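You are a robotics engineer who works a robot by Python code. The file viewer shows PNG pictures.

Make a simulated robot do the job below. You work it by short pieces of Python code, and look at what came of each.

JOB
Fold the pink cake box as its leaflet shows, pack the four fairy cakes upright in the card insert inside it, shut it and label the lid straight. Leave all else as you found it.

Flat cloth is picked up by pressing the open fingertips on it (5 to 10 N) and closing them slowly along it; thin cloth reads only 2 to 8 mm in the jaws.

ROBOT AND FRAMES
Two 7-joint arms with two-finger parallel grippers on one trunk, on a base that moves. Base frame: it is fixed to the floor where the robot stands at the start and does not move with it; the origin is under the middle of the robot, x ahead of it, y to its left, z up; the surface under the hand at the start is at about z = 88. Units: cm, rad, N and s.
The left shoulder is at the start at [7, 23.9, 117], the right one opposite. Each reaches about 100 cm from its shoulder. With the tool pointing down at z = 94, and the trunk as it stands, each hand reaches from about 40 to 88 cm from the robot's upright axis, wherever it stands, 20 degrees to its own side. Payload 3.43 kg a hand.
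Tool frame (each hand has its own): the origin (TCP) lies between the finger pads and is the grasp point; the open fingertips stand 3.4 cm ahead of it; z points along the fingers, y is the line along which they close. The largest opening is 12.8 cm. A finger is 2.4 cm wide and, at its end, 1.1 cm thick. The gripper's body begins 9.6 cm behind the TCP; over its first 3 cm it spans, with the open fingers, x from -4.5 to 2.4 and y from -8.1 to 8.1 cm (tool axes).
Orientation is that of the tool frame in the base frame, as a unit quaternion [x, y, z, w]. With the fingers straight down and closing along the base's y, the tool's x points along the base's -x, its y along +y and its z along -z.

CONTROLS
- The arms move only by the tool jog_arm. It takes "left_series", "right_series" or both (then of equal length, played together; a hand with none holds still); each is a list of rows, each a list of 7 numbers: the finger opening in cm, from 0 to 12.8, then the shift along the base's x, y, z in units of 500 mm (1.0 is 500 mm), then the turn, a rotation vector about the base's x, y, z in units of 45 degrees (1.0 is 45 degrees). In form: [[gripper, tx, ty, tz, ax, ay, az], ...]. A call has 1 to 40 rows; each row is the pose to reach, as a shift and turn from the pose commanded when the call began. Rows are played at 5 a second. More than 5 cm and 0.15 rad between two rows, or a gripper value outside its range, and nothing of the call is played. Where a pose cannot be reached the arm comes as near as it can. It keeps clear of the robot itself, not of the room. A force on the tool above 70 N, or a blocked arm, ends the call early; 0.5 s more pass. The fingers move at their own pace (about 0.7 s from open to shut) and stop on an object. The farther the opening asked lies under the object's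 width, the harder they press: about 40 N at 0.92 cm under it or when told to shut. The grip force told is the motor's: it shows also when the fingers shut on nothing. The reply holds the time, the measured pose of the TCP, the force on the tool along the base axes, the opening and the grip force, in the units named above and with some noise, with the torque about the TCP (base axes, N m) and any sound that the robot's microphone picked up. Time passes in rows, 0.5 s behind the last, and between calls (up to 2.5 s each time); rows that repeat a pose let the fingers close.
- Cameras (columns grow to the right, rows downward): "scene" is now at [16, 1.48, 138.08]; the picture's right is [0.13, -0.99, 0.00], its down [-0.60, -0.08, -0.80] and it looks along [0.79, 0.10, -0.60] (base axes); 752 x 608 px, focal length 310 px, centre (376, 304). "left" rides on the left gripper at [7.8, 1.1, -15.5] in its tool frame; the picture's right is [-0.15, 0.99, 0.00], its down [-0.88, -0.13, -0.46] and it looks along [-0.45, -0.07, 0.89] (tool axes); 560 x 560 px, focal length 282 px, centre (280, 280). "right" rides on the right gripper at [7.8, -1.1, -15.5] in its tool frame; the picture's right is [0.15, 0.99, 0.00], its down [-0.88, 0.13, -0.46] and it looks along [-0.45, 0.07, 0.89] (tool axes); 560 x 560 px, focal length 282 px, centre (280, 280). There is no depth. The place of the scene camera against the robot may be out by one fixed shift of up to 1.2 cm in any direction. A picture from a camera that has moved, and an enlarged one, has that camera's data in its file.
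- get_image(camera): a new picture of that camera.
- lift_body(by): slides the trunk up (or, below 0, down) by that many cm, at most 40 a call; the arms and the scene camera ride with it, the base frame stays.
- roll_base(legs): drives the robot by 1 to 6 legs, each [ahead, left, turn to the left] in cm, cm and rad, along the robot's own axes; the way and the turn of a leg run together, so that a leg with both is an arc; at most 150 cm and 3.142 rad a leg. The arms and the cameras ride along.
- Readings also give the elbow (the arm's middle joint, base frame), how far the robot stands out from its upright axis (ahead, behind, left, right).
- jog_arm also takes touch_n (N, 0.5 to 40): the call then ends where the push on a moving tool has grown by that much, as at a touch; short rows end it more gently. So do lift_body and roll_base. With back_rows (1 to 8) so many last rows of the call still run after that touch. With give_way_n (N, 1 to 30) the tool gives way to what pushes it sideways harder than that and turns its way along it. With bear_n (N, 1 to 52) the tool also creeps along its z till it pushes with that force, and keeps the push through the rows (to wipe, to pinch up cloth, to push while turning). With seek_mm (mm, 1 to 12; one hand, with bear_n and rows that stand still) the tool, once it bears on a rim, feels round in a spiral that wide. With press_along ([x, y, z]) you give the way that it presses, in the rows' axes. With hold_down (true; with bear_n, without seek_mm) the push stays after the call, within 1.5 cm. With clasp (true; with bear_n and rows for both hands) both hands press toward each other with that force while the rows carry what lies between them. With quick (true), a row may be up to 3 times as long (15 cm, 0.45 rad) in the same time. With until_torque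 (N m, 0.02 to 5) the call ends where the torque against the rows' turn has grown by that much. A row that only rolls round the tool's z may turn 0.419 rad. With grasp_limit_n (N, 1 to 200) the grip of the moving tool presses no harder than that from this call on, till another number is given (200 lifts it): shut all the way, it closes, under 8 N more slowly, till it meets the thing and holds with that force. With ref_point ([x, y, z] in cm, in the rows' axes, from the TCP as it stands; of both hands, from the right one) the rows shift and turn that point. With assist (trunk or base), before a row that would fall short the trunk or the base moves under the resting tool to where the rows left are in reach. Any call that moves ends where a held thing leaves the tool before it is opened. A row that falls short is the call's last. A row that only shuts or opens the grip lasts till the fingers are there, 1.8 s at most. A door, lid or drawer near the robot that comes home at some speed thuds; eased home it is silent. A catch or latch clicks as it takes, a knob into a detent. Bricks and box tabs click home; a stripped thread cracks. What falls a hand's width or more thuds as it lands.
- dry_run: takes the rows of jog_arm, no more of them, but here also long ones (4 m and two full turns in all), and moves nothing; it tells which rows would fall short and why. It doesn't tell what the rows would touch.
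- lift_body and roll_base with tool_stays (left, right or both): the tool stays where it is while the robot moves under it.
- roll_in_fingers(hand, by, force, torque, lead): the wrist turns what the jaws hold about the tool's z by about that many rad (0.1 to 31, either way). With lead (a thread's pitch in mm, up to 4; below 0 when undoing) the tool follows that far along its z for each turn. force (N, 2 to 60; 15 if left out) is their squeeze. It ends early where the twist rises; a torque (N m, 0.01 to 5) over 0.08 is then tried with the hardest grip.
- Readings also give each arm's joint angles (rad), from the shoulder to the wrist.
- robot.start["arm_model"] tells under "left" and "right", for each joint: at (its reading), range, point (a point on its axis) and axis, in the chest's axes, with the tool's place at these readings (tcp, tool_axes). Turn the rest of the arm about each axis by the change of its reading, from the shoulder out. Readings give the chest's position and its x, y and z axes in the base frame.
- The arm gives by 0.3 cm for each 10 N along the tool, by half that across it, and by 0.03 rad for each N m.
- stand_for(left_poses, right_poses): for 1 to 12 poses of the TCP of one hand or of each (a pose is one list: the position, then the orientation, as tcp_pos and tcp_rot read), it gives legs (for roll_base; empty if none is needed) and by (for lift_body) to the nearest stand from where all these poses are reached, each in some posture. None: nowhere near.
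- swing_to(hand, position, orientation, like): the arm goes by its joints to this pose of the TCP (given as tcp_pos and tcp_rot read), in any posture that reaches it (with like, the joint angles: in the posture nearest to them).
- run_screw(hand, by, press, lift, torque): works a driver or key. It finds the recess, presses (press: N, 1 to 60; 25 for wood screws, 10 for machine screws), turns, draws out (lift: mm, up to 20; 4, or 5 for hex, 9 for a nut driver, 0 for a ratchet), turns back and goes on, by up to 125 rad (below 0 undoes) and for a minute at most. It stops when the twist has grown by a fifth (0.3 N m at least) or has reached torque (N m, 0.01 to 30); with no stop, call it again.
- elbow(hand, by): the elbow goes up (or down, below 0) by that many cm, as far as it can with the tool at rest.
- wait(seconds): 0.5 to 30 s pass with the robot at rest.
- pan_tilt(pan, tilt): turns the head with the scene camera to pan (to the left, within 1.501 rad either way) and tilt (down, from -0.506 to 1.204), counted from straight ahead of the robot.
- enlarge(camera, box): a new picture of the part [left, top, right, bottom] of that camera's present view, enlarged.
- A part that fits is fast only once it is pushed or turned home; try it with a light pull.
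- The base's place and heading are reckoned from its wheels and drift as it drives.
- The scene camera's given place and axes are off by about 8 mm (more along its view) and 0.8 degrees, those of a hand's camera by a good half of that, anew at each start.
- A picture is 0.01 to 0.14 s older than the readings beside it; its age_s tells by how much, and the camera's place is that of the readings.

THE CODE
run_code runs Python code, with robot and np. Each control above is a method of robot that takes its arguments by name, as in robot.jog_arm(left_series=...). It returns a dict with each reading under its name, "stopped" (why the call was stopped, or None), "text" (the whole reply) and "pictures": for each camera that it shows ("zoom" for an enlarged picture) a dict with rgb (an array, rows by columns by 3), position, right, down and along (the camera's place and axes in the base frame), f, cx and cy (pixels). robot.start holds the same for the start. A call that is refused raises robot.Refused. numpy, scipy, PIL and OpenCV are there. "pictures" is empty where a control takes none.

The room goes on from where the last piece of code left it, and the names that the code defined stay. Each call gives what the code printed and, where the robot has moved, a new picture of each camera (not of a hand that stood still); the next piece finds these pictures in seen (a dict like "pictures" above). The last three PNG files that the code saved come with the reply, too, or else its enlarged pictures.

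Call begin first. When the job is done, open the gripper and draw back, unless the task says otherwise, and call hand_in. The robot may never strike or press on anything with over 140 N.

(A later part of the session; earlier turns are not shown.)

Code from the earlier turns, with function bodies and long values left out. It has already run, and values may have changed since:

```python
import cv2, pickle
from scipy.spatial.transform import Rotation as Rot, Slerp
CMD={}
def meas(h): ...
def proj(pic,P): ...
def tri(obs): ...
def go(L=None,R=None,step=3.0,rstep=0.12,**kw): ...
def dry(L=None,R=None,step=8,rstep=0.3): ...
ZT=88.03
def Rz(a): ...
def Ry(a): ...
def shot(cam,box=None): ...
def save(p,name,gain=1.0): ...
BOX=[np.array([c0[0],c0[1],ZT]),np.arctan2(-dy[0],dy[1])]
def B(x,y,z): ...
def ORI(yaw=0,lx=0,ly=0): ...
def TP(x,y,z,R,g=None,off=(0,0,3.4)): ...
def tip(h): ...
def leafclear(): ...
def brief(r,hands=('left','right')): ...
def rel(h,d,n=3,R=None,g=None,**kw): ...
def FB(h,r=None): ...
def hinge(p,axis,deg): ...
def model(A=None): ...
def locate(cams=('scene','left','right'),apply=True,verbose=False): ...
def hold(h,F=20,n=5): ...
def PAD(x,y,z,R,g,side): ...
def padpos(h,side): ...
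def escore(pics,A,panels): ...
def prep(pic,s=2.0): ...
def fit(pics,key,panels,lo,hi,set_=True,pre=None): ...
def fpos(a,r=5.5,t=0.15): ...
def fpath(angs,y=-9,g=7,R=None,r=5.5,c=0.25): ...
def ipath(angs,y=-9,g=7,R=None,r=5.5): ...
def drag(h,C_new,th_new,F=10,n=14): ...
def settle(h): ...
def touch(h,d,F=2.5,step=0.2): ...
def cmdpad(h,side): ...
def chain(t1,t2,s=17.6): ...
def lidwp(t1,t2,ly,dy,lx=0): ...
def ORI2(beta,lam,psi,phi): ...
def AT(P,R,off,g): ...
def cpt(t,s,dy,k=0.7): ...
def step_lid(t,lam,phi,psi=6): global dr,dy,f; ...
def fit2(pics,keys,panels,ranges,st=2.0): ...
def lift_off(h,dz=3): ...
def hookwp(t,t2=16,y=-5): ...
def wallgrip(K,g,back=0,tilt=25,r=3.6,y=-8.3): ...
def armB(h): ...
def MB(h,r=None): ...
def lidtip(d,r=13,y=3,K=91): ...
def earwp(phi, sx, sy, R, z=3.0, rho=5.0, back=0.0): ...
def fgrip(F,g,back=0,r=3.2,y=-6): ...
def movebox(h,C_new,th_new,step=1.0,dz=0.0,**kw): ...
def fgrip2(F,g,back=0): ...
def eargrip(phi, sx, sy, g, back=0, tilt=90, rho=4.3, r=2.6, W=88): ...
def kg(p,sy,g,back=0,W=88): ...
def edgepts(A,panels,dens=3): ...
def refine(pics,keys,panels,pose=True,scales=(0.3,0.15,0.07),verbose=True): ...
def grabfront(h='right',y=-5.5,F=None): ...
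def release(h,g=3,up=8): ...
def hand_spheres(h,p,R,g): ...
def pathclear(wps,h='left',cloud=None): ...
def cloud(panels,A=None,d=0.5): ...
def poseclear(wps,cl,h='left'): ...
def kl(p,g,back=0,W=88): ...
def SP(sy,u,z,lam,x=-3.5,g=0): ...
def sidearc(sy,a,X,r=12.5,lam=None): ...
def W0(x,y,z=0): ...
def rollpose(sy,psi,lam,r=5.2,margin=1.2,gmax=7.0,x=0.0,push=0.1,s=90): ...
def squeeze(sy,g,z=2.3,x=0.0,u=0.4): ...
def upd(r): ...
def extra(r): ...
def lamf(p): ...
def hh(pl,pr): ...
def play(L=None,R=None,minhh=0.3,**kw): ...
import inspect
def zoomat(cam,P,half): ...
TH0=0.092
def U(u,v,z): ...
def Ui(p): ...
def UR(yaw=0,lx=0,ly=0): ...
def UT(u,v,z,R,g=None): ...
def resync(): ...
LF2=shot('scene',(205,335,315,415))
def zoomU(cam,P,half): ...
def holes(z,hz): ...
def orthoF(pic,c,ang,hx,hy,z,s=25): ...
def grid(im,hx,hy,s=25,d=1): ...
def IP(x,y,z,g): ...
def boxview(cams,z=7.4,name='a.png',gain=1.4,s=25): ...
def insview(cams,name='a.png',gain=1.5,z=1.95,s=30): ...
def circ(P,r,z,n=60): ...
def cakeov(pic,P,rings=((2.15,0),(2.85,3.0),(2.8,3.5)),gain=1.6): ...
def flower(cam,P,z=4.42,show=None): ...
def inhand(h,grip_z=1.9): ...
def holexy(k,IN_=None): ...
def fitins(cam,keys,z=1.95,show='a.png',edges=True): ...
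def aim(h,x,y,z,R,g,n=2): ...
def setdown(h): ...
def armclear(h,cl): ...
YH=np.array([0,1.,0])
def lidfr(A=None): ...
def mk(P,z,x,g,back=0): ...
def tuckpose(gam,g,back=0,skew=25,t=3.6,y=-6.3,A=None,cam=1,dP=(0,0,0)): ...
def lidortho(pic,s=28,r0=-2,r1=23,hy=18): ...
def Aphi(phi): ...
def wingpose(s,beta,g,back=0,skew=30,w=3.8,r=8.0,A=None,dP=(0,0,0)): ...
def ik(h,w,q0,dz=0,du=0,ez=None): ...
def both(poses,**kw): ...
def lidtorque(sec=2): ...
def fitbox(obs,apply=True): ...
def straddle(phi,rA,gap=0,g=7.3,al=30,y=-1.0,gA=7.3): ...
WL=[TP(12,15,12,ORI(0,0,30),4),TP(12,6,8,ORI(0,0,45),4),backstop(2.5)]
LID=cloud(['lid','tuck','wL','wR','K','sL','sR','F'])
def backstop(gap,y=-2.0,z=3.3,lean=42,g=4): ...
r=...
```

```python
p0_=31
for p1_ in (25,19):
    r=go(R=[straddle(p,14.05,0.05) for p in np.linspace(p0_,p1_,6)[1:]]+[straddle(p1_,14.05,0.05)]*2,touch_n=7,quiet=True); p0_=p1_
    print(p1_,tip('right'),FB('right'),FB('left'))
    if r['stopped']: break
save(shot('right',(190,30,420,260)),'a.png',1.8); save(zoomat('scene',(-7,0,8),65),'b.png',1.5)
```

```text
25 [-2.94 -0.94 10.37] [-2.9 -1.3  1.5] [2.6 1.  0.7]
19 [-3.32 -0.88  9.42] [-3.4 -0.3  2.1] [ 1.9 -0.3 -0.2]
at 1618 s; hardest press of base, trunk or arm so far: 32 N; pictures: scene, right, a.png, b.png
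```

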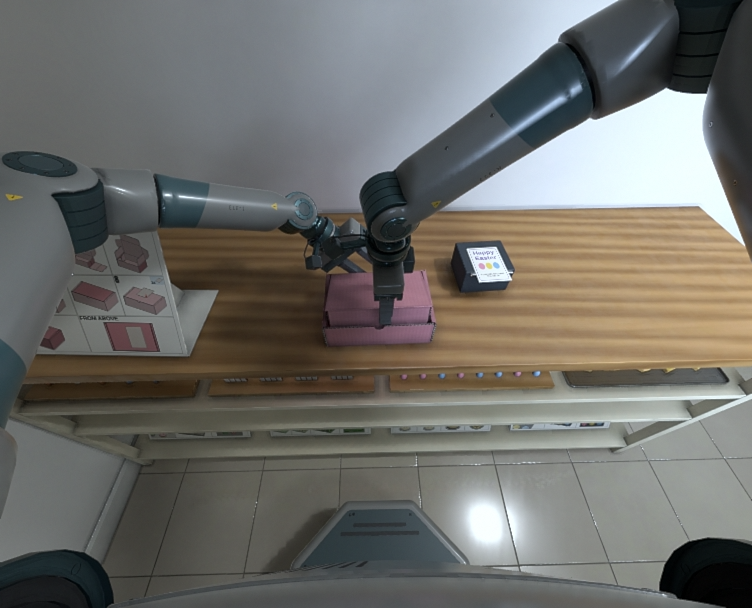

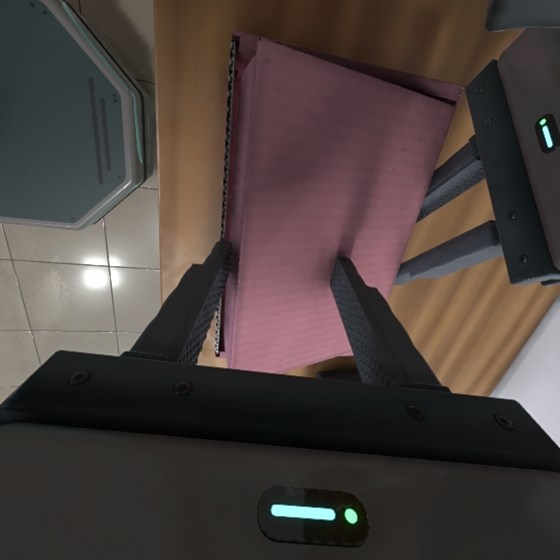

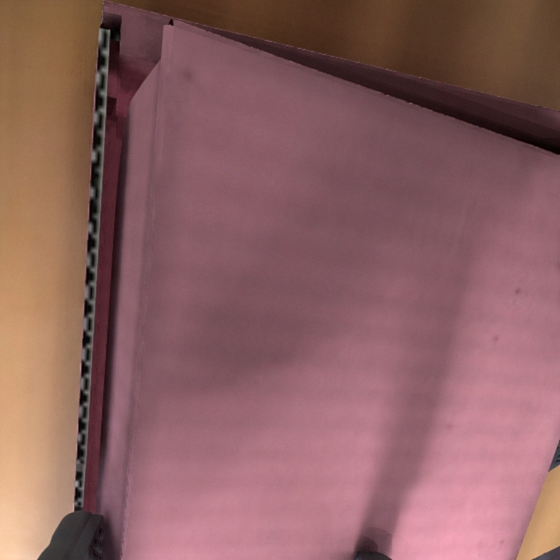

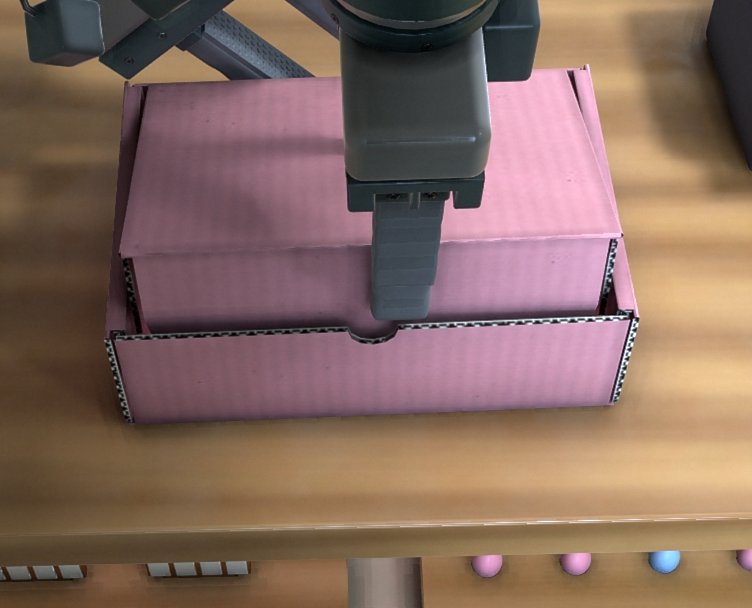

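```python
r=go(R=[straddle(19,15.5,0.1),straddle(19,18.6,0.1)],step=.7,touch_n=10,quiet=True); print(tip('right'),FB('right'),FB('left'))
Rk=CMD['right'][1]
def pressB(phi,rB=12.3,y=-1.0,g=7.3):
    H,e,n=lidfr(Aphi(phi)); P=H+rB*e-0.125*n+y*YH
    c=Rk.apply([0,1,0]); c=c*np.sign(Rz(-BOX[1]).apply(c)[0])
    return (B(*P)-g/2*c-Rk.apply([0,0,3.4]),Rk,g)
print((pressB(19)[0]-CMD['right'][0]).round(2))
p0_=19
for p1_ in (13,7,3,0):
    r=go(R=[pressB(p) for p in np.linspace(p0_,p1_,6)[1:]]+[pressB(p1_)]*3,touch_n=8,quiet=True); p0_=p1_
    print(p1_,tip('right'),FB('right'),FB('left'))
    if r['stopped']: break
save(shot('right',(190,30,420,260)),'a.png',1.8); save(zoomat('scene',(-7,0,8),65),'b.png',1.5)
```

```text
[-7.44 -0.88 10.7 ] [-0.2 -0.5 -0.9] [0.6 0.2 0.1]
[-0.05 -0.01 -0.09]
13 [-7.96 -0.93  9.5 ] [ 2.  -1.1  1.7] [-0.1  0.1 -0.1]
7 [-8.23 -0.98  8.25] [0.7 1.1 1.8] [-0.2  0.7 -0.5]
3 [-8.2  -1.01  7.28] [0.5 1.1 1.7] [0.6 0.3 0.2]
0 [-8.29 -0.96  6.76] [ 0.6 -0.8  1.6] [ 0.3 -0.6 -0.3]
at 1628 s; hardest press of base, trunk or arm so far: 32 N; pictures: scene, right, a.png, b.png
```

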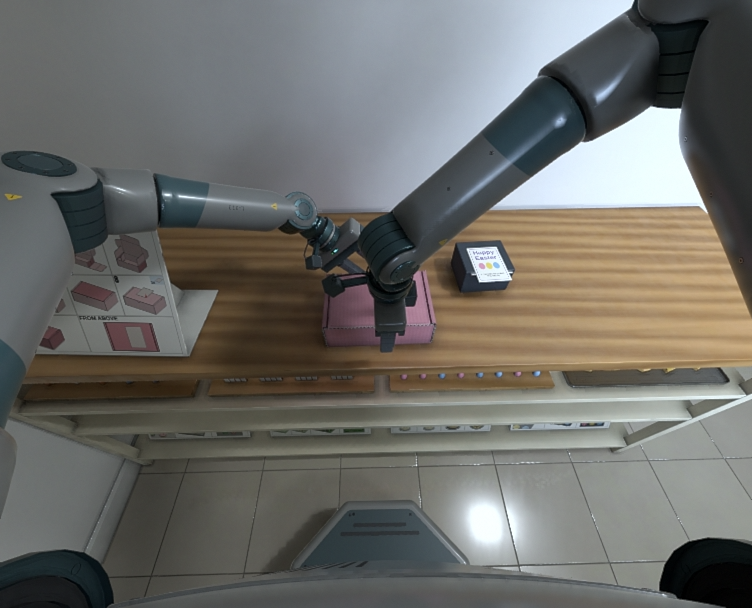

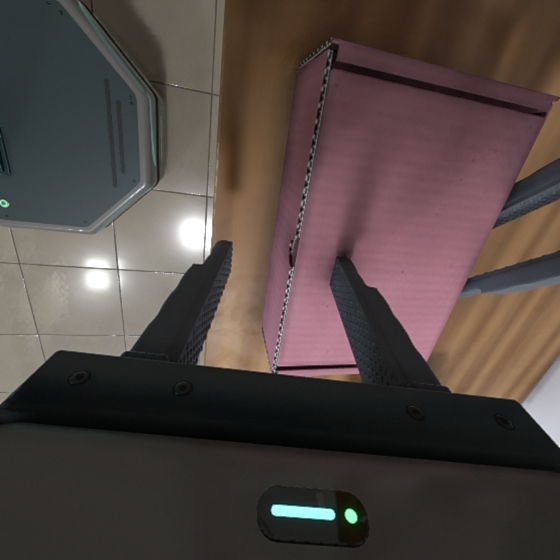

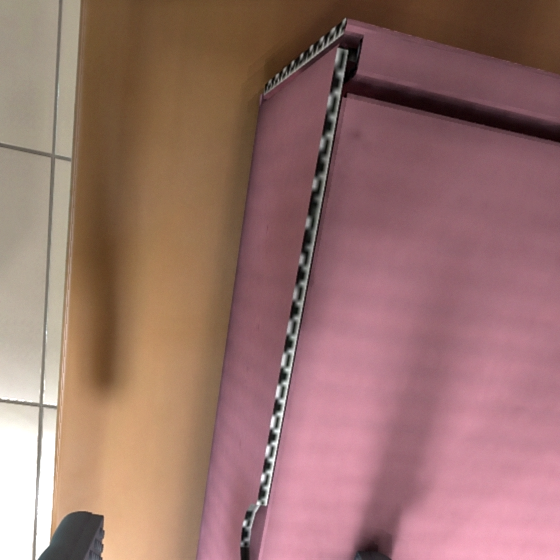

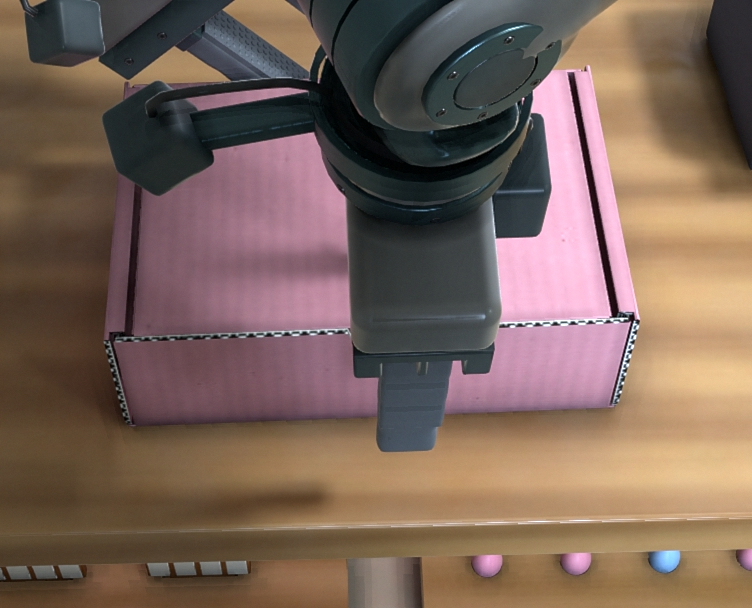

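```python
r=touch('right',[0,0,-0.7],F=3,step=.1); print(tip('right'),FB('right'))
r=go(L=[backstop(3),TP(12,0,9,ORI(0,0,42),4),TP(11,8,16,ORI(0,0,20),4),TP(4,18,20,ORI(0,0,0),6)],minclear=10,minhh=0.3)
r=upd(robot.wait(seconds=25)); print(extra(r),tip('right'),FB('right'))
save(zoomat('scene',(-7,0,8),65),'b.png',1.5); save(zoomat('left',(0,5,7),110),'a.png',1.6)
```

```text
| stopped in row 6 (right hand): touch
[-8.27 -0.87  6.5 ] [0.4 1.2 1.8]
left tip [ 3.93 18.08 19.95] z [ 0. -0. -1.] y [-0.  1. -0.] F [-0.3  0.4 -0.2] open 6.03 grip 0.0 q [ 2.1  0.5 -2.2  1.8 -1.2  1.2 -2.1] leaf [38.6, 29.5, 22.9]
[] [-8.1  -0.95  6.5 ] [-0.3 -0.4  2. ]
at 1661 s; hardest press of base, trunk or arm so far: 32 N; pictures: scene, left, b.png, a.png
```

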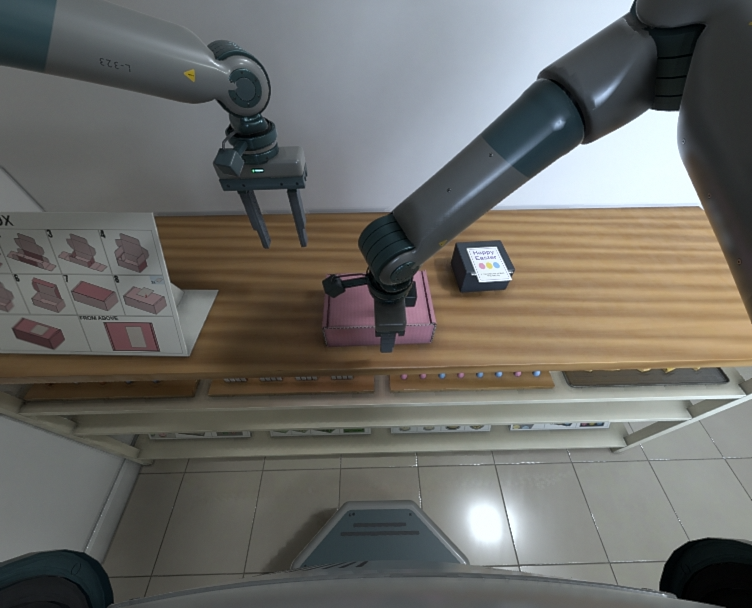

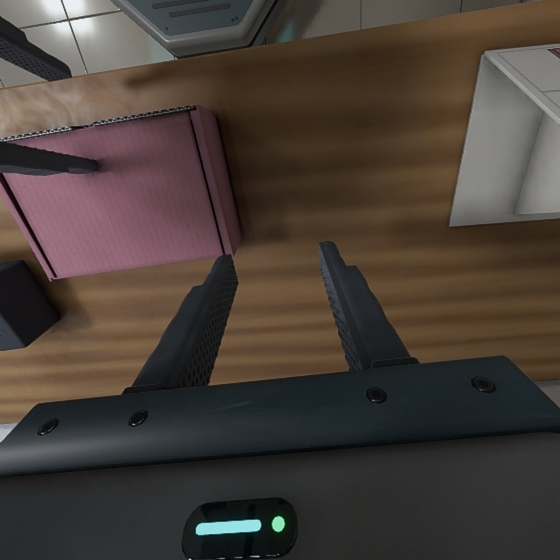

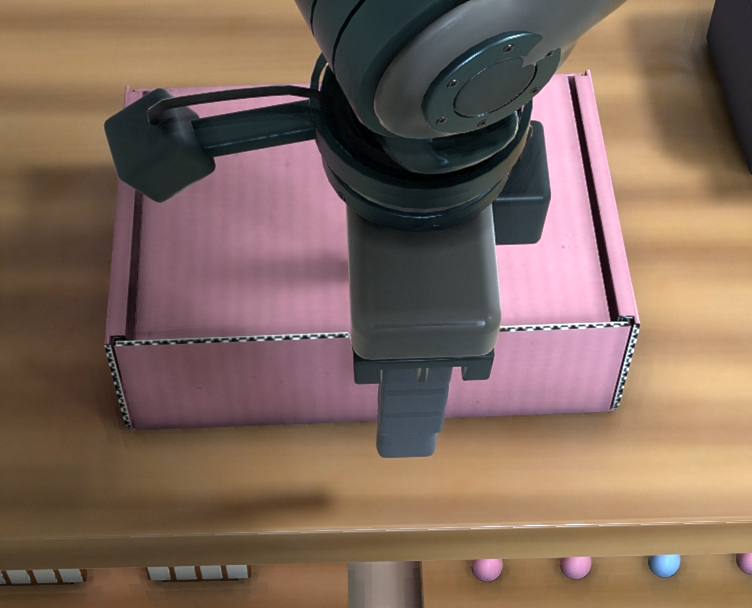

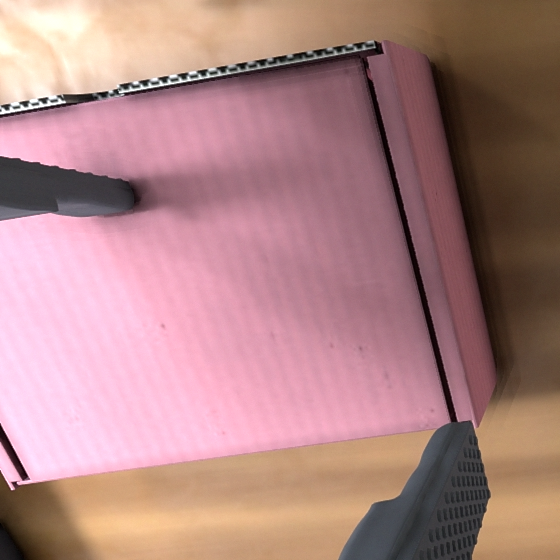

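```python
rel('right',[0,0,1.5],n=3); upd(robot.wait(seconds=2)); a=zoomat('left',(-3,5,7),80)
r=go(R=[TP(-6,-4,16,ORI(-90),7.3),UT(62,-24,16,UR(-45),8),UT(66,-34,14,UR(0),9)]); upd(robot.wait(seconds=3))
b=zoomat('left',(-3,5,7),80); save(np.concatenate([a['rgb'],b['rgb']],1),'a.png',1.6)
l1=zoomU('right',(69,-34,5.5),100); save(l1,'b.png',1.2); s1=zoomU('scene',(70,-34,4),38); save(s1,'c.png',1.4)
```

```text
right tip [  7.57 -29.32  13.98] z [-0.  0. -1.] y [0.02 1.   0.  ] F [ 1.  -0.   0.6] open 9.09 grip 0.1 q [ 1.9  0.7 -2.1  1.6 -1.3  1.3 -2.4]
at 1671 s; hardest press of base, trunk or arm so far: 32 N; pictures: scene, right, a.png, b.png, c.png
```

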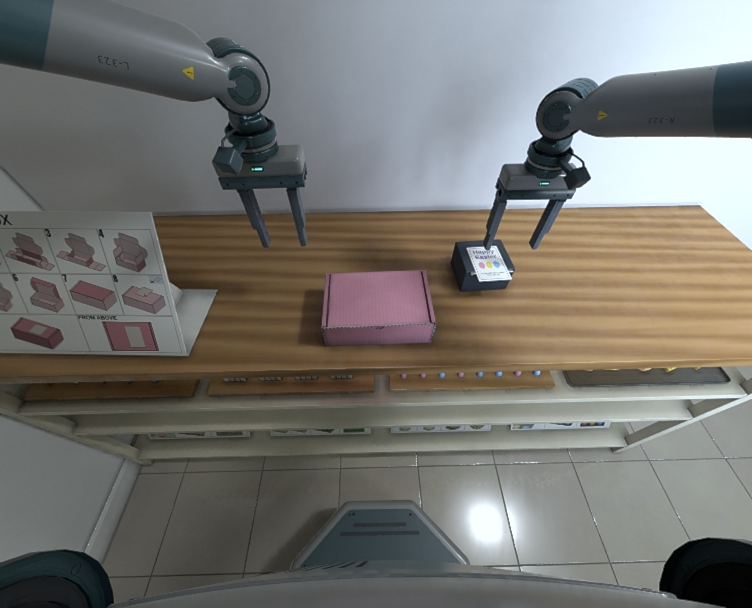

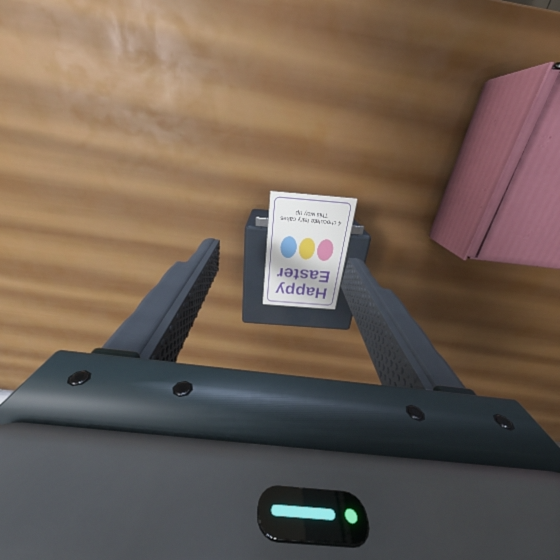

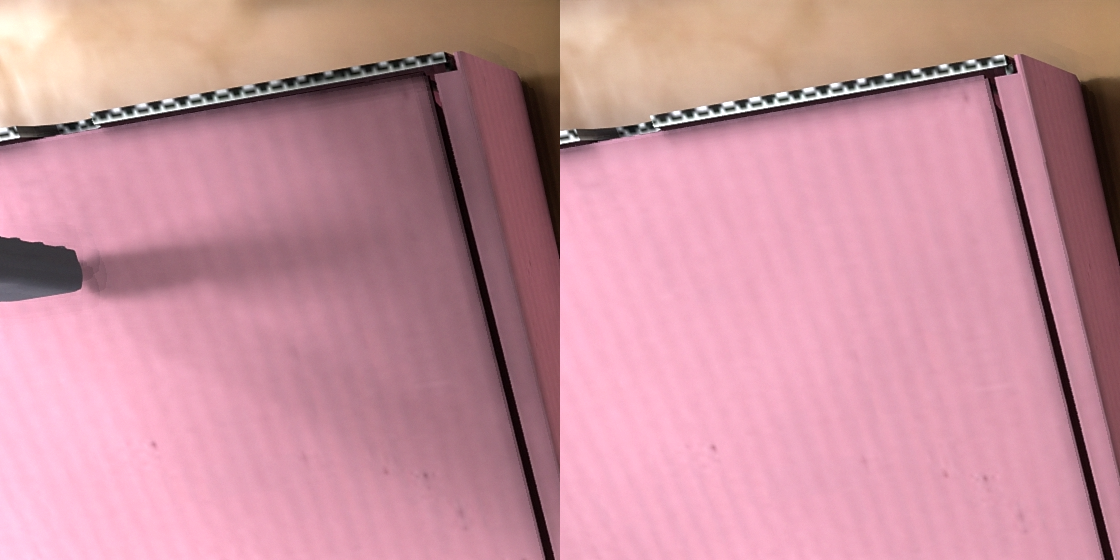

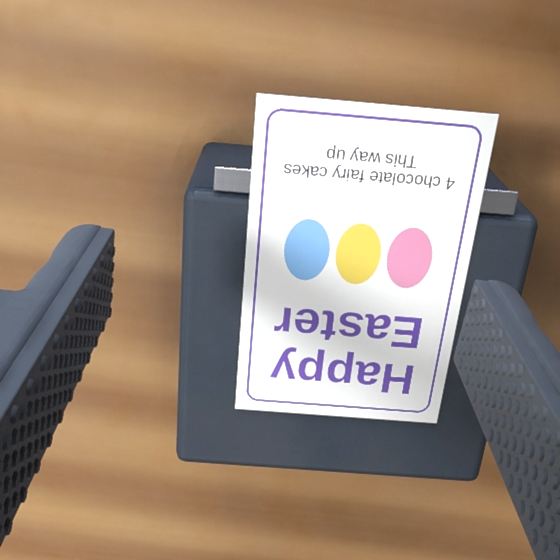

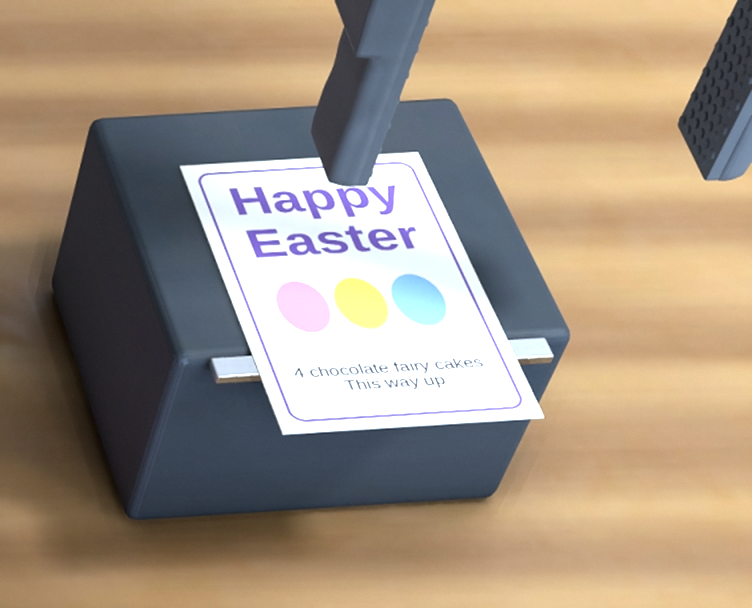

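```python
r=go(R=[UT(64,-47,13,UR(0,0,-12),9)],quiet=True); upd(robot.wait(seconds=.5))
l2=zoomU('right',(69,-34,5.5),100); save(l2,'a.png',1.2)
# leaflet: rectify the FROM ABOVE box
src=np.float32([[198,330.5],[504,337.5],[526,501],[231,493]]); dst=np.float32([[-11.8,7.75],[11.8,7.75],[11.8,-7.75],[-11.8,-7.75]])
Hm=cv2.getPerspectiveTransform(src,dst); lab=cv2.perspectiveTransform(np.float32([[[331,356],[429.5,358],[448,478],[352,475.5]]]),Hm)[0]; print(lab.round(2),lab.mean(0))
s_=30; Hd=cv2.getPerspectiveTransform(src,np.float32([[(x+14)*s_,(10-y)*s_] for x,y in dst])); im=cv2.warpPerspective(LF2['rgb'],Hd,(28*s_,20*s_),flags=cv2.INTER_CUBIC)
save(grid(np.clip(im*1.6,0,255).astype(np.uint8),10,14,s_),'b.png')
```

```text
[[-1.8   5.67]
 [ 5.83  5.7 ]
 [ 5.85 -5.69]
 [-1.78 -5.7 ]] [ 2.023521   -0.00408363]
at 1674 s; hardest press of base, trunk or arm so far: 32 N; pictures: scene, right, a.png, b.png
```

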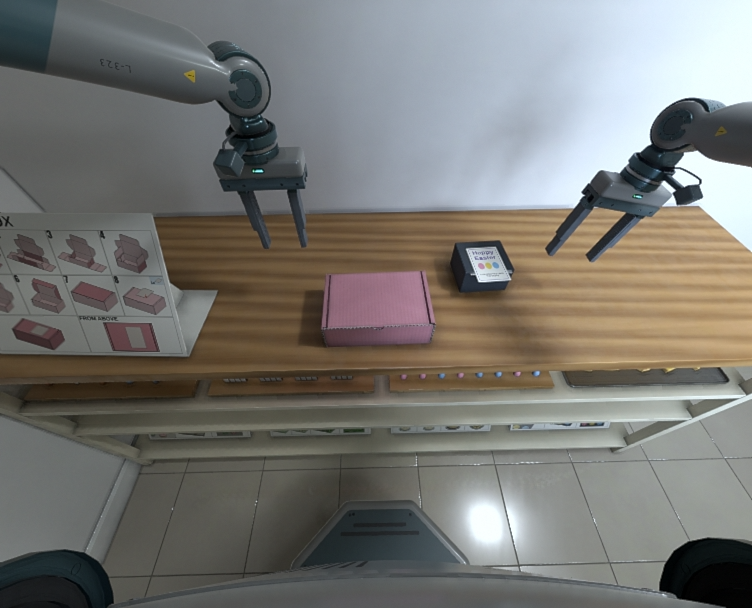

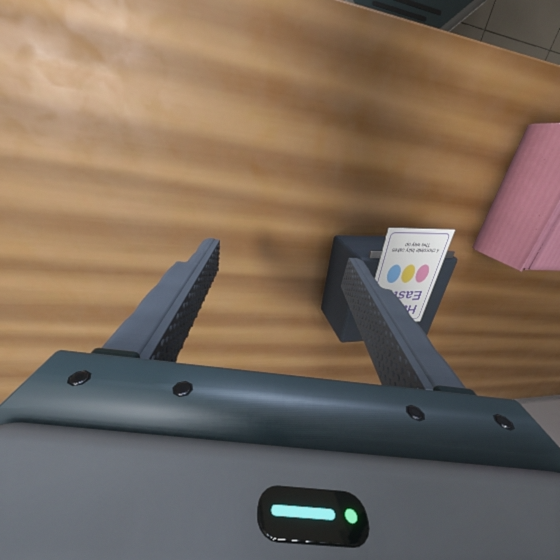

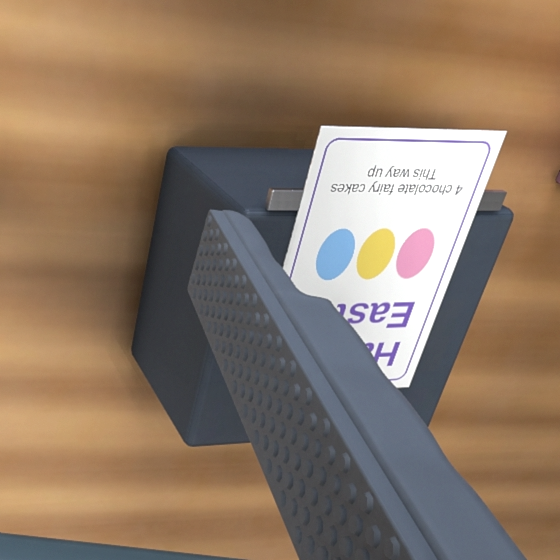

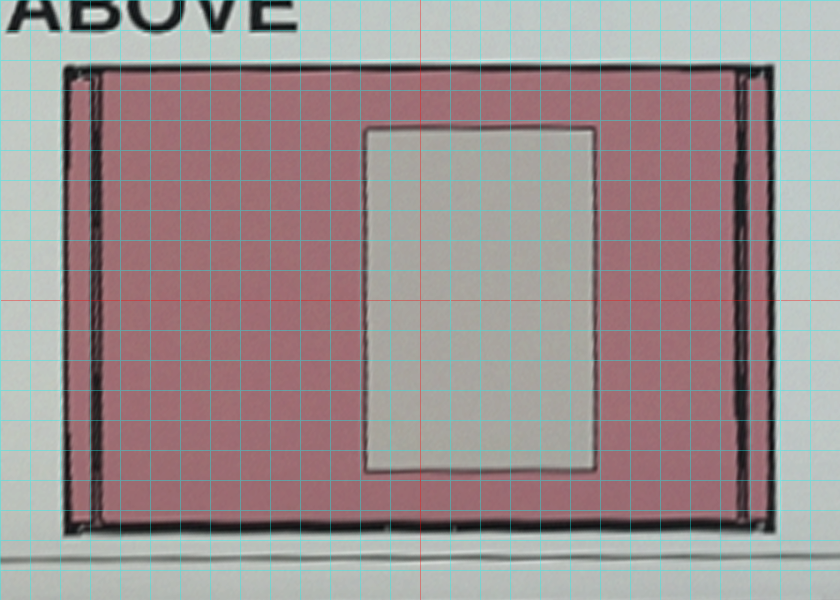

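```python
pts={'nearR':[(l1,256.5,93),(l2,320.5,126),(s1,543.5,418.5)],'nearL':[(l1,498.5,114),(l2,507,131),(s1,283,435)],'farL':[(l1,438.5,423.5),(l2,409,386),(s1,180,166)],'farR':[(l1,234.5,409),(s1,419,152)],
 'barR':[(l1,215,167),(l2,269,189),(s1,553,357)],'barL':[(l1,517.5,192),(l2,505,191),(s1,216,378)]}
LB={}
for k,o in pts.items():
    P,res=tri(o); LB[k]=Ui(P); print(k,LB[k].round(2),res, Ui(tri(o[:2])[0]).round(2))
print(np.linalg.norm(LB['nearR']-LB['nearL']),np.linalg.norm(LB['farL']-LB['nearL']))
```

```text
nearR [ 62.12 -35.71   7.29] [0.06 0.04 0.03] [ 62.13 -35.72   7.33]
nearL [ 61.64 -28.11   7.35] [0.07 0.05 0.05] [ 61.65 -28.13   7.4 ]
farL [ 73.02 -27.41   7.33] [0.09 0.06 0.04] [ 73.1  -27.33   7.23]
farR [ 73.59 -35.09   7.24] [0.05 0.05] [ 73.59 -35.09   7.24]
barR [ 64.65 -36.78   7.11] [0.07 0.08 0.02] [ 64.66 -36.76   7.04]
barL [ 64.03 -26.76   7.14] [0.06 0.07 0.01] [ 64.03 -26.76   7.13]
7.619841685220399 11.40432335427789
at 1674 s; hardest press of base, trunk or arm so far: 32 N; pictures: none, as the robot has not moved
```

```python
q=zoomat('scene',(3.9,18,33),60); save(q,'a.png',1.5)
p,R_=meas('left'); im=np.clip(q['rgb']*1.5,0,255).astype(np.uint8)
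for y in (-8,-7,-6,6,7,8):
    uv=proj(q,[p+R_.apply([2.4,y,-9.6]),p+R_.apply([2.4,y,-8.6])]); cv2.line(im,tuple(map(int,uv[0])),tuple(map(int,uv[1])),(0,255,0),1)
save(im,'a.png')
LA=TH0+np.radians(3.5); LN=U(61.88,-31.91,7.3)
def lpose(P,ang,tilt,g,back=0,cam=1,roll=0):
    t=np.radians(tilt); z=np.array([np.cos(t),0,-np.sin(t)]); x=cam*YH
    R=Rz(ang)*Rot.from_rotvec(z*np.radians(roll))*Rot.from_matrix(np.c_[x,np.cross(z,x),z]); return (np.array(P)-R.apply([0,0,3.4+back]),R,g)
PICK=LN+Rz(LA).apply([1.9,0,0])
for cam in (1,-1):
  for nm,w in (('pick',lpose(PICK,LA,7,3,0,cam)),('pre',lpose(PICK,LA,7,3,8,cam)),('place',lpose(B(-3.8,-2,9),BOX[1],10,0,0,cam)),('air',lpose(U(48,-36,30),LA,7,3,0,cam))):
    best=[]
    for q7 in (-1.5,0,1.5):
        q_,e,pts=ik('right',w,np.array([1.0,0.7,-1.6,1.9,-0.3,-1.0,q7]),0,-9,ez=32); best.append((round(e,1),q_.round(2).tolist(),Ui(pts[3]).round(0).tolist()))
    print(cam,nm,min(best))
```

```text
1 pick (np.float64(0.0), [1.31, 0.81, -2.16, 1.9, -0.61, -1.24, -2.5], [28.0, -58.0, 32.0])
1 pre (np.float64(0.0), [1.29, 0.9, -2.22, 2.12, -0.68, -1.4, -2.56], [25.0, -61.0, 32.0])
1 place (np.float64(0.0), [1.38, 0.17, -2.27, 2.05, -0.14, -1.9, -2.5], [39.0, -34.0, 32.0])
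1 air (np.float64(3.9), [0.36, 1.29, -0.63, 2.51, -0.21, -0.91, 3.0], [5.0, -69.0, 30.0])
-1 pick (np.float64(0.0), [1.31, 0.81, -2.16, 1.9, -0.61, -1.24, 0.64], [28.0, -58.0, 32.0])
-1 pre (np.float64(0.0), [1.29, 0.89, -2.22, 2.12, -0.68, -1.4, 0.58], [25.0, -60.0, 32.0])
-1 place (np.float64(0.0), [1.38, 0.17, -2.27, 2.05, -0.14, -1.9, 0.64], [39.0, -34.0, 32.0])
-1 air (np.float64(3.9), [0.51, 1.33, -0.82, 2.51, -0.28, -0.93, -0.04], [6.0, -70.0, 32.0])
at 1674 s; hardest press of base, trunk or arm so far: 32 N; pictures: a.png
```

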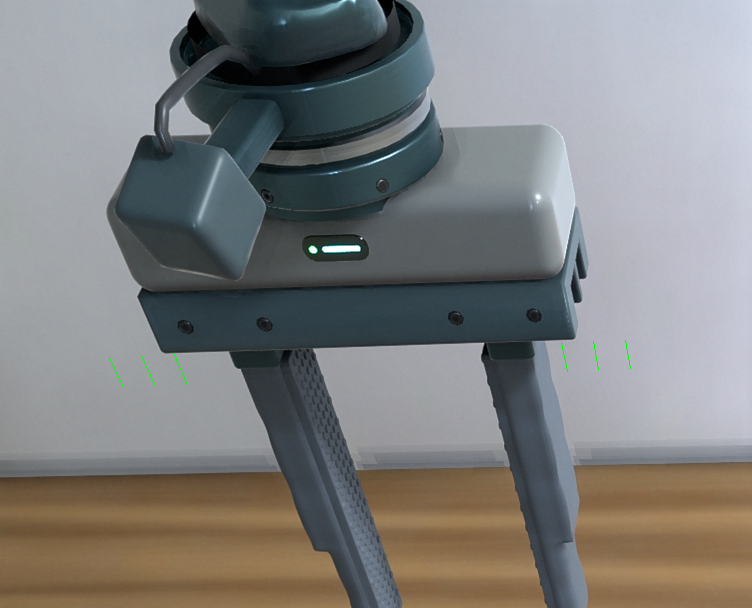

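```python
def LR(ang,tilt): return Rz(ang)*Ry(np.radians(tilt))
def gpose(Pn,ang,tilt,g,back=0,cam=1,skew=22,depth=1.65,side=0.0):
    k=np.radians(skew); z=np.array([np.cos(k),np.sin(k),0]); x=cam*np.array([-np.sin(k),np.cos(k),0]); RL_=LR(ang,tilt)
    R=RL_*Rot.from_matrix(np.c_[x,np.cross(z,x),z]); return (np.array(Pn)+RL_.apply([depth,side,0])-R.apply([0,0,3.4+back]),R,g)
for du in (-7,-11):
 for cam in (1,-1):
  for nm,w in (('pick',gpose(LN,LA,3,3,0,cam)),('pre',gpose(LN,LA,3,3,6,cam)),('lift',gpose(LN+[0,0,8],LA,9,0,0,cam)),('place',gpose(B(-5.7,-2,9.2),BOX[1],9,0,0,cam)),('off',gpose(B(-5.7,-2,9.2),BOX[1],9,0,5,cam)),('air',gpose(U(60,-38,22),LA,3,3,0,cam))):
    q_,e,pts=ik('right',w,np.array([1.2,0.7,-2.0,1.9,-0.3,-1.0,-2.5 if cam==1 else .6]),0,du,ez=30)
    print(du,cam,nm,round(e,1),q_.round(2),Ui(pts[3]).round(0),Ui(pts[5]).round(0))
```

```text
-7 1 pick 0.0 [ 1.13  1.01 -1.94  1.78 -1.23 -0.77 -2.17] [ 22. -63.  30.] [ 39. -43.   9.]
-7 1 pre 0.0 [ 1.    1.14 -1.84  1.89 -1.31 -0.76 -2.19] [ 17. -66.  30.] [ 34. -46.   9.]
-7 1 lift 0.0 [ 0.95  1.14 -1.44  1.98 -0.71 -0.45 -2.7 ] [ 17. -66.  30.] [ 39. -43.  19.]
-7 1 place 0.0 [ 1.31  0.47 -2.25  2.15 -0.59 -1.47 -2.62] [ 37. -46.  30.] [ 29. -18.  13.]
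-7 1 off 0.0 [ 1.32  0.49 -2.33  2.28 -0.64 -1.59 -2.64] [ 37. -47.  30.] [ 25. -20.  14.]
-7 1 air 0.0 [ 0.6   1.26 -0.95  2.02 -0.8  -0.28 -2.68] [ 10. -69.  30.] [ 37. -50.  23.]
-7 -1 pick 0.0 [ 1.13  1.01 -1.94  1.78 -1.23 -0.77  0.97] [ 22. -63.  30.] [ 39. -43.   9.]
-7 -1 pre 0.0 [ 1.    1.14 -1.84  1.89 -1.31 -0.76  0.95] [ 17. -66.  30.] [ 34. -46.   9.]
-7 -1 lift 0.0 [ 0.95  1.14 -1.44  1.98 -0.71 -0.45  0.44] [ 17. -66.  30.] [ 39. -43.  19.]
-7 -1 place 0.0 [ 1.31  0.47 -2.25  2.15 -0.59 -1.47  0.52] [ 37. -46.  30.] [ 29. -18.  13.]
-7 -1 off 0.0 [ 1.32  0.49 -2.33  2.28 -0.64 -1.59  0.51] [ 37. -47.  30.] [ 25. -20.  14.]
-7 -1 air 0.0 [ 0.6   1.26 -0.95  2.02 -0.8  -0.28  0.46] [ 10. -69.  30.] [ 37. -50.  23.]
-11 1 pick 0.0 [ 1.17  0.95 -1.95  1.66 -1.25 -0.73 -2.09] [ 21. -62.  30.] [ 39. -43.   9.]
-11 1 pre 0.0 [ 1.07  1.08 -1.87  1.79 -1.31 -0.73 -2.13] [ 15. -65.  30.] [ 34. -46.   9.]
-11 1 lift 0.0 [ 1.02  1.07 -1.48  1.86 -0.72 -0.4  -2.65] [ 16. -65.  30.] [ 39. -43.  19.]
-11 1 place 0.0 [ 1.31  0.5  -2.17  2.06 -0.57 -1.33 -2.62] [ 33. -47.  30.] [ 29. -18.  13.]
-11 1 off 0.0 [ 1.3   0.54 -2.23  2.2  -0.62 -1.44 -2.65] [ 32. -48.  30.] [ 25. -20.  14.]
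-11 1 air 0.0 [ 0.78  1.2  -1.1   1.91 -0.83 -0.25 -2.61] [ 10. -68.  30.] [ 37. -50.  23.]
-11 -1 pick 0.0 [ 1.17  0.95 -1.95  1.66 -1.25 -0.73  1.06] [ 21. -62.  30.] [ 39. -43.   9.]
-11 -1 pre 0.0 [ 1.07  1.08 -1.87  1.79 -1.31 -0.73  1.02] [ 15. -65.  30.] [ 34. -46.   9.]
-11 -1 lift 0.0 [ 1.02  1.07 -1.48  1.86 -0.72 -0.4   0.49] [ 16. -65.  30.] [ 39. -43.  19.]
-11 -1 place 0.0 [ 1.31  0.5  -2.17  2.06 -0.57 -1.33  0.52] [ 33. -47.  30.] [ 29. -18.  13.]
-11 -1 off 0.0 [ 1.3   0.54 -2.23  2.2  -0.62 -1.44  0.49] [ 32. -48.  30.] [ 25. -20.  14.]
-11 -1 air 0.0 [ 0.78  1.2  -1.1   1.91 -0.83 -0.25  0.53] [ 10. -68.  30.] [ 37. -50.  23.]
at 1674 s; hardest press of base, trunk or arm so far: 32 N; pictures: none, as the robot has not moved
```

```python
exec(inspect.getsource(gpose).replace('cam=1','cam=-1'))
r=upd(robot.roll_base(legs=[[-8,0,0.0]])); print(extra(r),Ui([*r['robot x, y, heading'][:2],ZT])); resync()
r=go(R=[UT(56,-50,27,UR(-20,-15,0),3)],quiet=True)
w=gpose(U(62,-44,24),LA,12,3)
q_,e,pts=ik('right',w,np.array([1.0,1.0,-1.5,1.9,-0.8,-0.5,.6]),0,0,ez=38); print(q_.round(2),e,Ui(pts[3]).round(0))
r=upd(robot.swing_to(hand='right',position=[float(x) for x in w[0]],orientation=[float(x) for x in w[1].as_quat()],like=[float(x) for x in q_])); print(extra(r)); resync(); brief(r); print(Ui(r['right_elbow']))
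dry(R=[gpose(LN+[0,0,6],LA,6,3,7),gpose(LN,LA,3,3,6),gpose(LN,LA,3,3,0),gpose(LN+[0,0,7],LA,9,0),gpose(B(-5.7,-2,14),BOX[1],9,0),gpose(B(-5.7,-2,9),BOX[1],9,0),gpose(B(-5.7,-2,9),BOX[1],9,0,5)])
```

```text
[] [-7.9388062 -4.5197739  0.       ]
[ 1.25  1.35 -1.56  1.89 -0.74 -0.12  0.68] 1.4278471313675275e-05 [ 11. -70.  38.]
[]
left tip [-3.98 18.   19.91] z [ 0. -0. -1.] y [-0.  1. -0.] F [ 0.2 -0.2  0.5] open 6.03 grip 0.1 q [ 2.1  0.5 -2.2  1.8 -1.2  1.2 -2.1] leaf [43.7, 32.1, 24.3]
right tip [  5.13 -38.91  23.56] z [ 0.89  0.41 -0.19] y [-0.21 -0.01 -0.98] F [ 0.5 -0.1  0. ] open 2.96 grip 0.1 q [ 1.1  1.4 -1.4  1.9 -0.7 -0.1  0.6] 
[  9.6965082  -69.49471511  38.        ]
every row is in reach
at 1683 s; hardest press of base, trunk or arm so far: 32 N; pictures: scene, right, left
```

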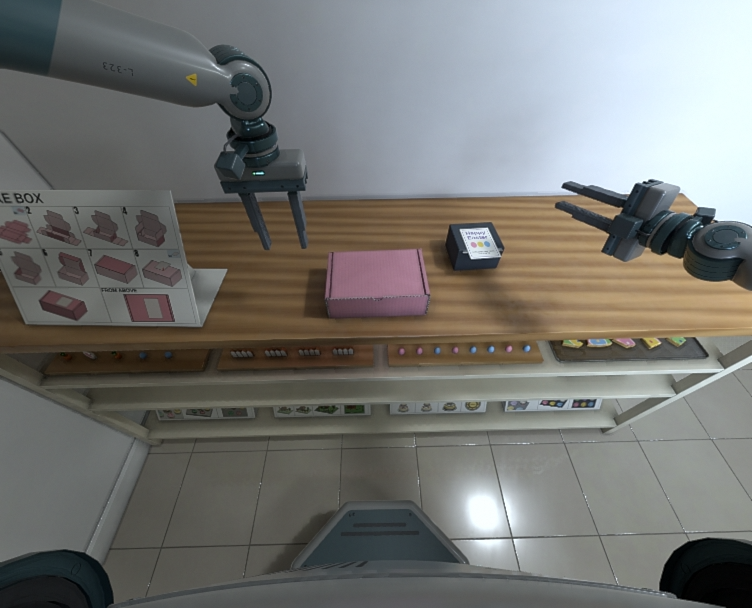

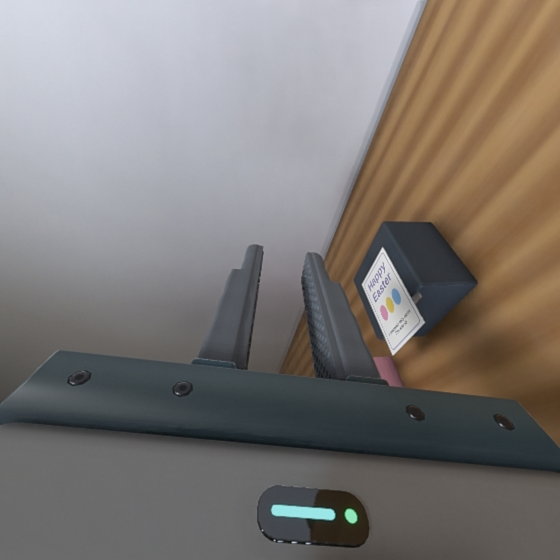

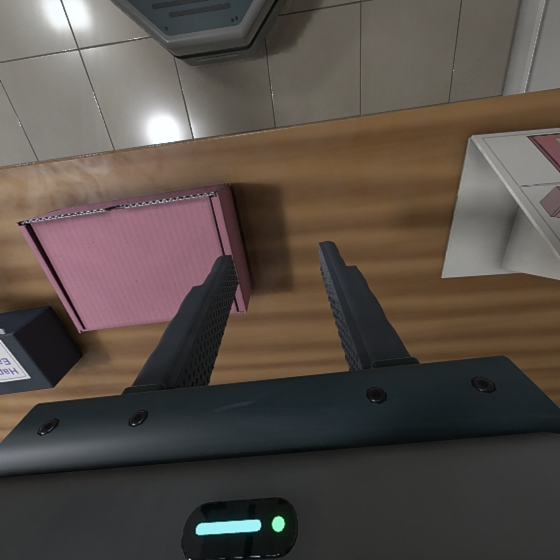

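```python
r=go(R=[gpose(LN+[0,0,7],LA,6,3,7),gpose(LN+[0,0,2],LA,4,3,5.5)],L=[UT(60,-10,20,UR(0),11)],minhh=2)
r=go(R=[gpose(LN,LA,3.5,3,5)],step=.5,touch_n=4); upd(robot.wait(seconds=.5))
print('err',(meas('right')[0]-CMD['right'][0]).round(2))
def labcorners(Pn,ang,tilt): return np.array([np.array(Pn)+LR(ang,tilt).apply([x,y,0]) for x,y in ((0,3.81),(0,-3.81),(11.42,-3.81),(11.42,3.81))])
def labov(pic,C,name,gain=1.2):
    im=np.clip(pic['rgb']*float(gain),0,255).astype(np.uint8).copy()
    for uv in proj(pic,C): cv2.drawMarker(im,(int(round(uv[0]-.5)),int(round(uv[1]-.5))),(0,255,0),cv2.MARKER_CROSS,11,1)
    if name: save(im,name)
    return im
C=labcorners(LN,LA,0)
zr=zoomU('right',(64,-32,7.3),90); zl=zoomU('left',(66,-32,7.3),65); zs=zoomU('scene',(64,-32,7),36)
labov(zr,C,'a.png'); labov(zl,C,'b.png'); labov(zs,C,'c.png')
```

```text
left tip [ 2.16 -4.95 19.96] z [-0.  0. -1.] y [0.02 1.   0.  ] F [ 0.1 -0.3 -0.6] open 11.03 grip 0.0 q [ 1.9  0.  -2.1  1.2 -1.1  1.3 -2.1] leaf [41.3, 41.0, 46.0]
right tip [-2.000e-02 -2.927e+01  9.610e+00] z [ 0.91  0.41 -0.07] y [-0.08 -0.01 -1.  ] F [-0.1  0.5  0.1] open 2.96 grip 0.1 q [ 0.7  1.2 -1.4  1.9 -1.2 -0.6  0.8] 
right tip [  0.47 -29.08   7.57] z [ 0.91  0.41 -0.06] y [-0.06 -0.01 -1.  ] F [-0.2 -0.8 -0.2] open 2.96 grip 0.0 q [ 0.7  1.1 -1.4  1.9 -1.3 -0.6  0.9] 
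err [-0.1  -0.18  0.08]
at 1689 s; hardest press of base, trunk or arm so far: 32 N; pictures: scene, right, left, a.png, b.png, c.png
```

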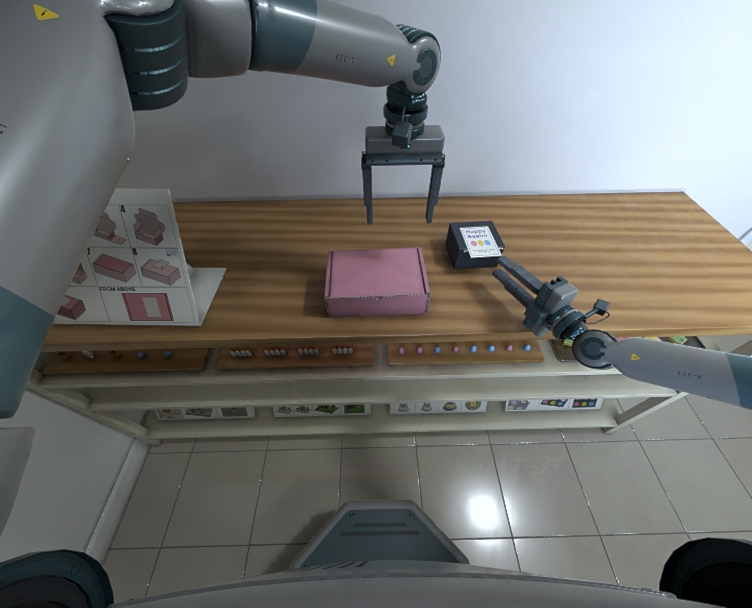

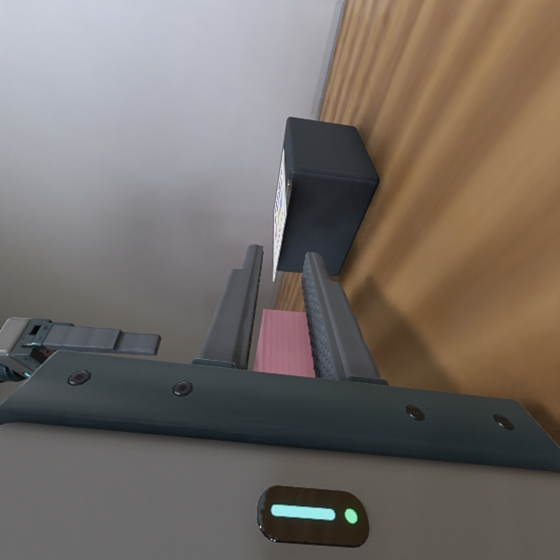

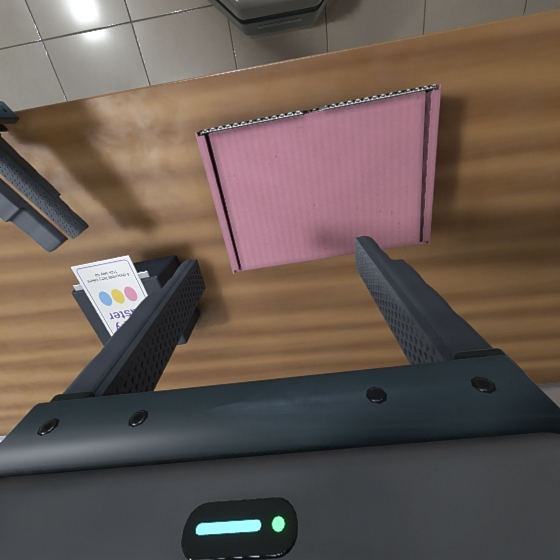

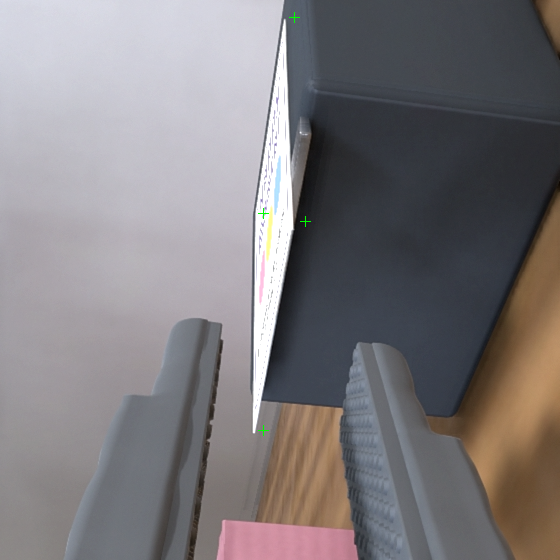

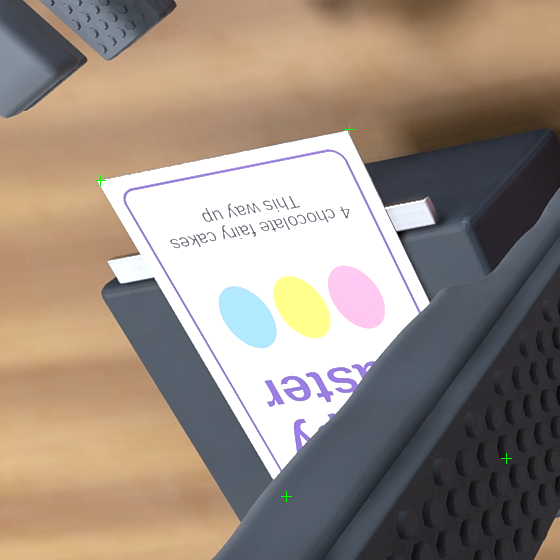

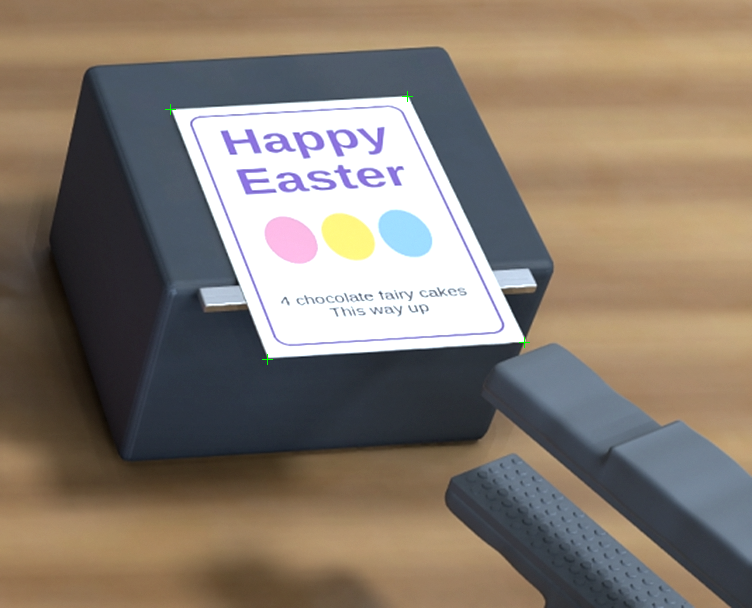

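```python
LN2=LN+[0.05,0.1,0.15]
r=go(R=[gpose(LN2,LA,2.5,2.4,2)],step=.6,touch_n=3,quiet=True)
r=go(R=[gpose(LN2,LA,2.5,2.4,0)],step=.4,touch_n=2.5); upd(robot.wait(seconds=.5))
print('err',(meas('right')[0]-CMD['right'][0]).round(2))
zr=shot('right',(235,205,335,305)); zl=zoomU('left',(63,-32,7.3),45); zs=zoomU('scene',(63,-32,7),26)
save(zr,'a.png',1.3); save(zl,'b.png',1.2); save(zs,'c.png',1.3)
```

```text
right tip [  5.03 -26.9    7.4 ] z [ 0.91  0.41 -0.04] y [-0.05 -0.   -1.  ] F [-0.1  0.4  0.9] open 2.39 grip 0.0 q [ 0.8  1.  -1.4  1.8 -1.3 -0.5  0.9] 
err [-0.17 -0.13  0.07]
at 1693 s; hardest press of base, trunk or arm so far: 32 N; pictures: scene, right, a.png, b.png, c.png
```

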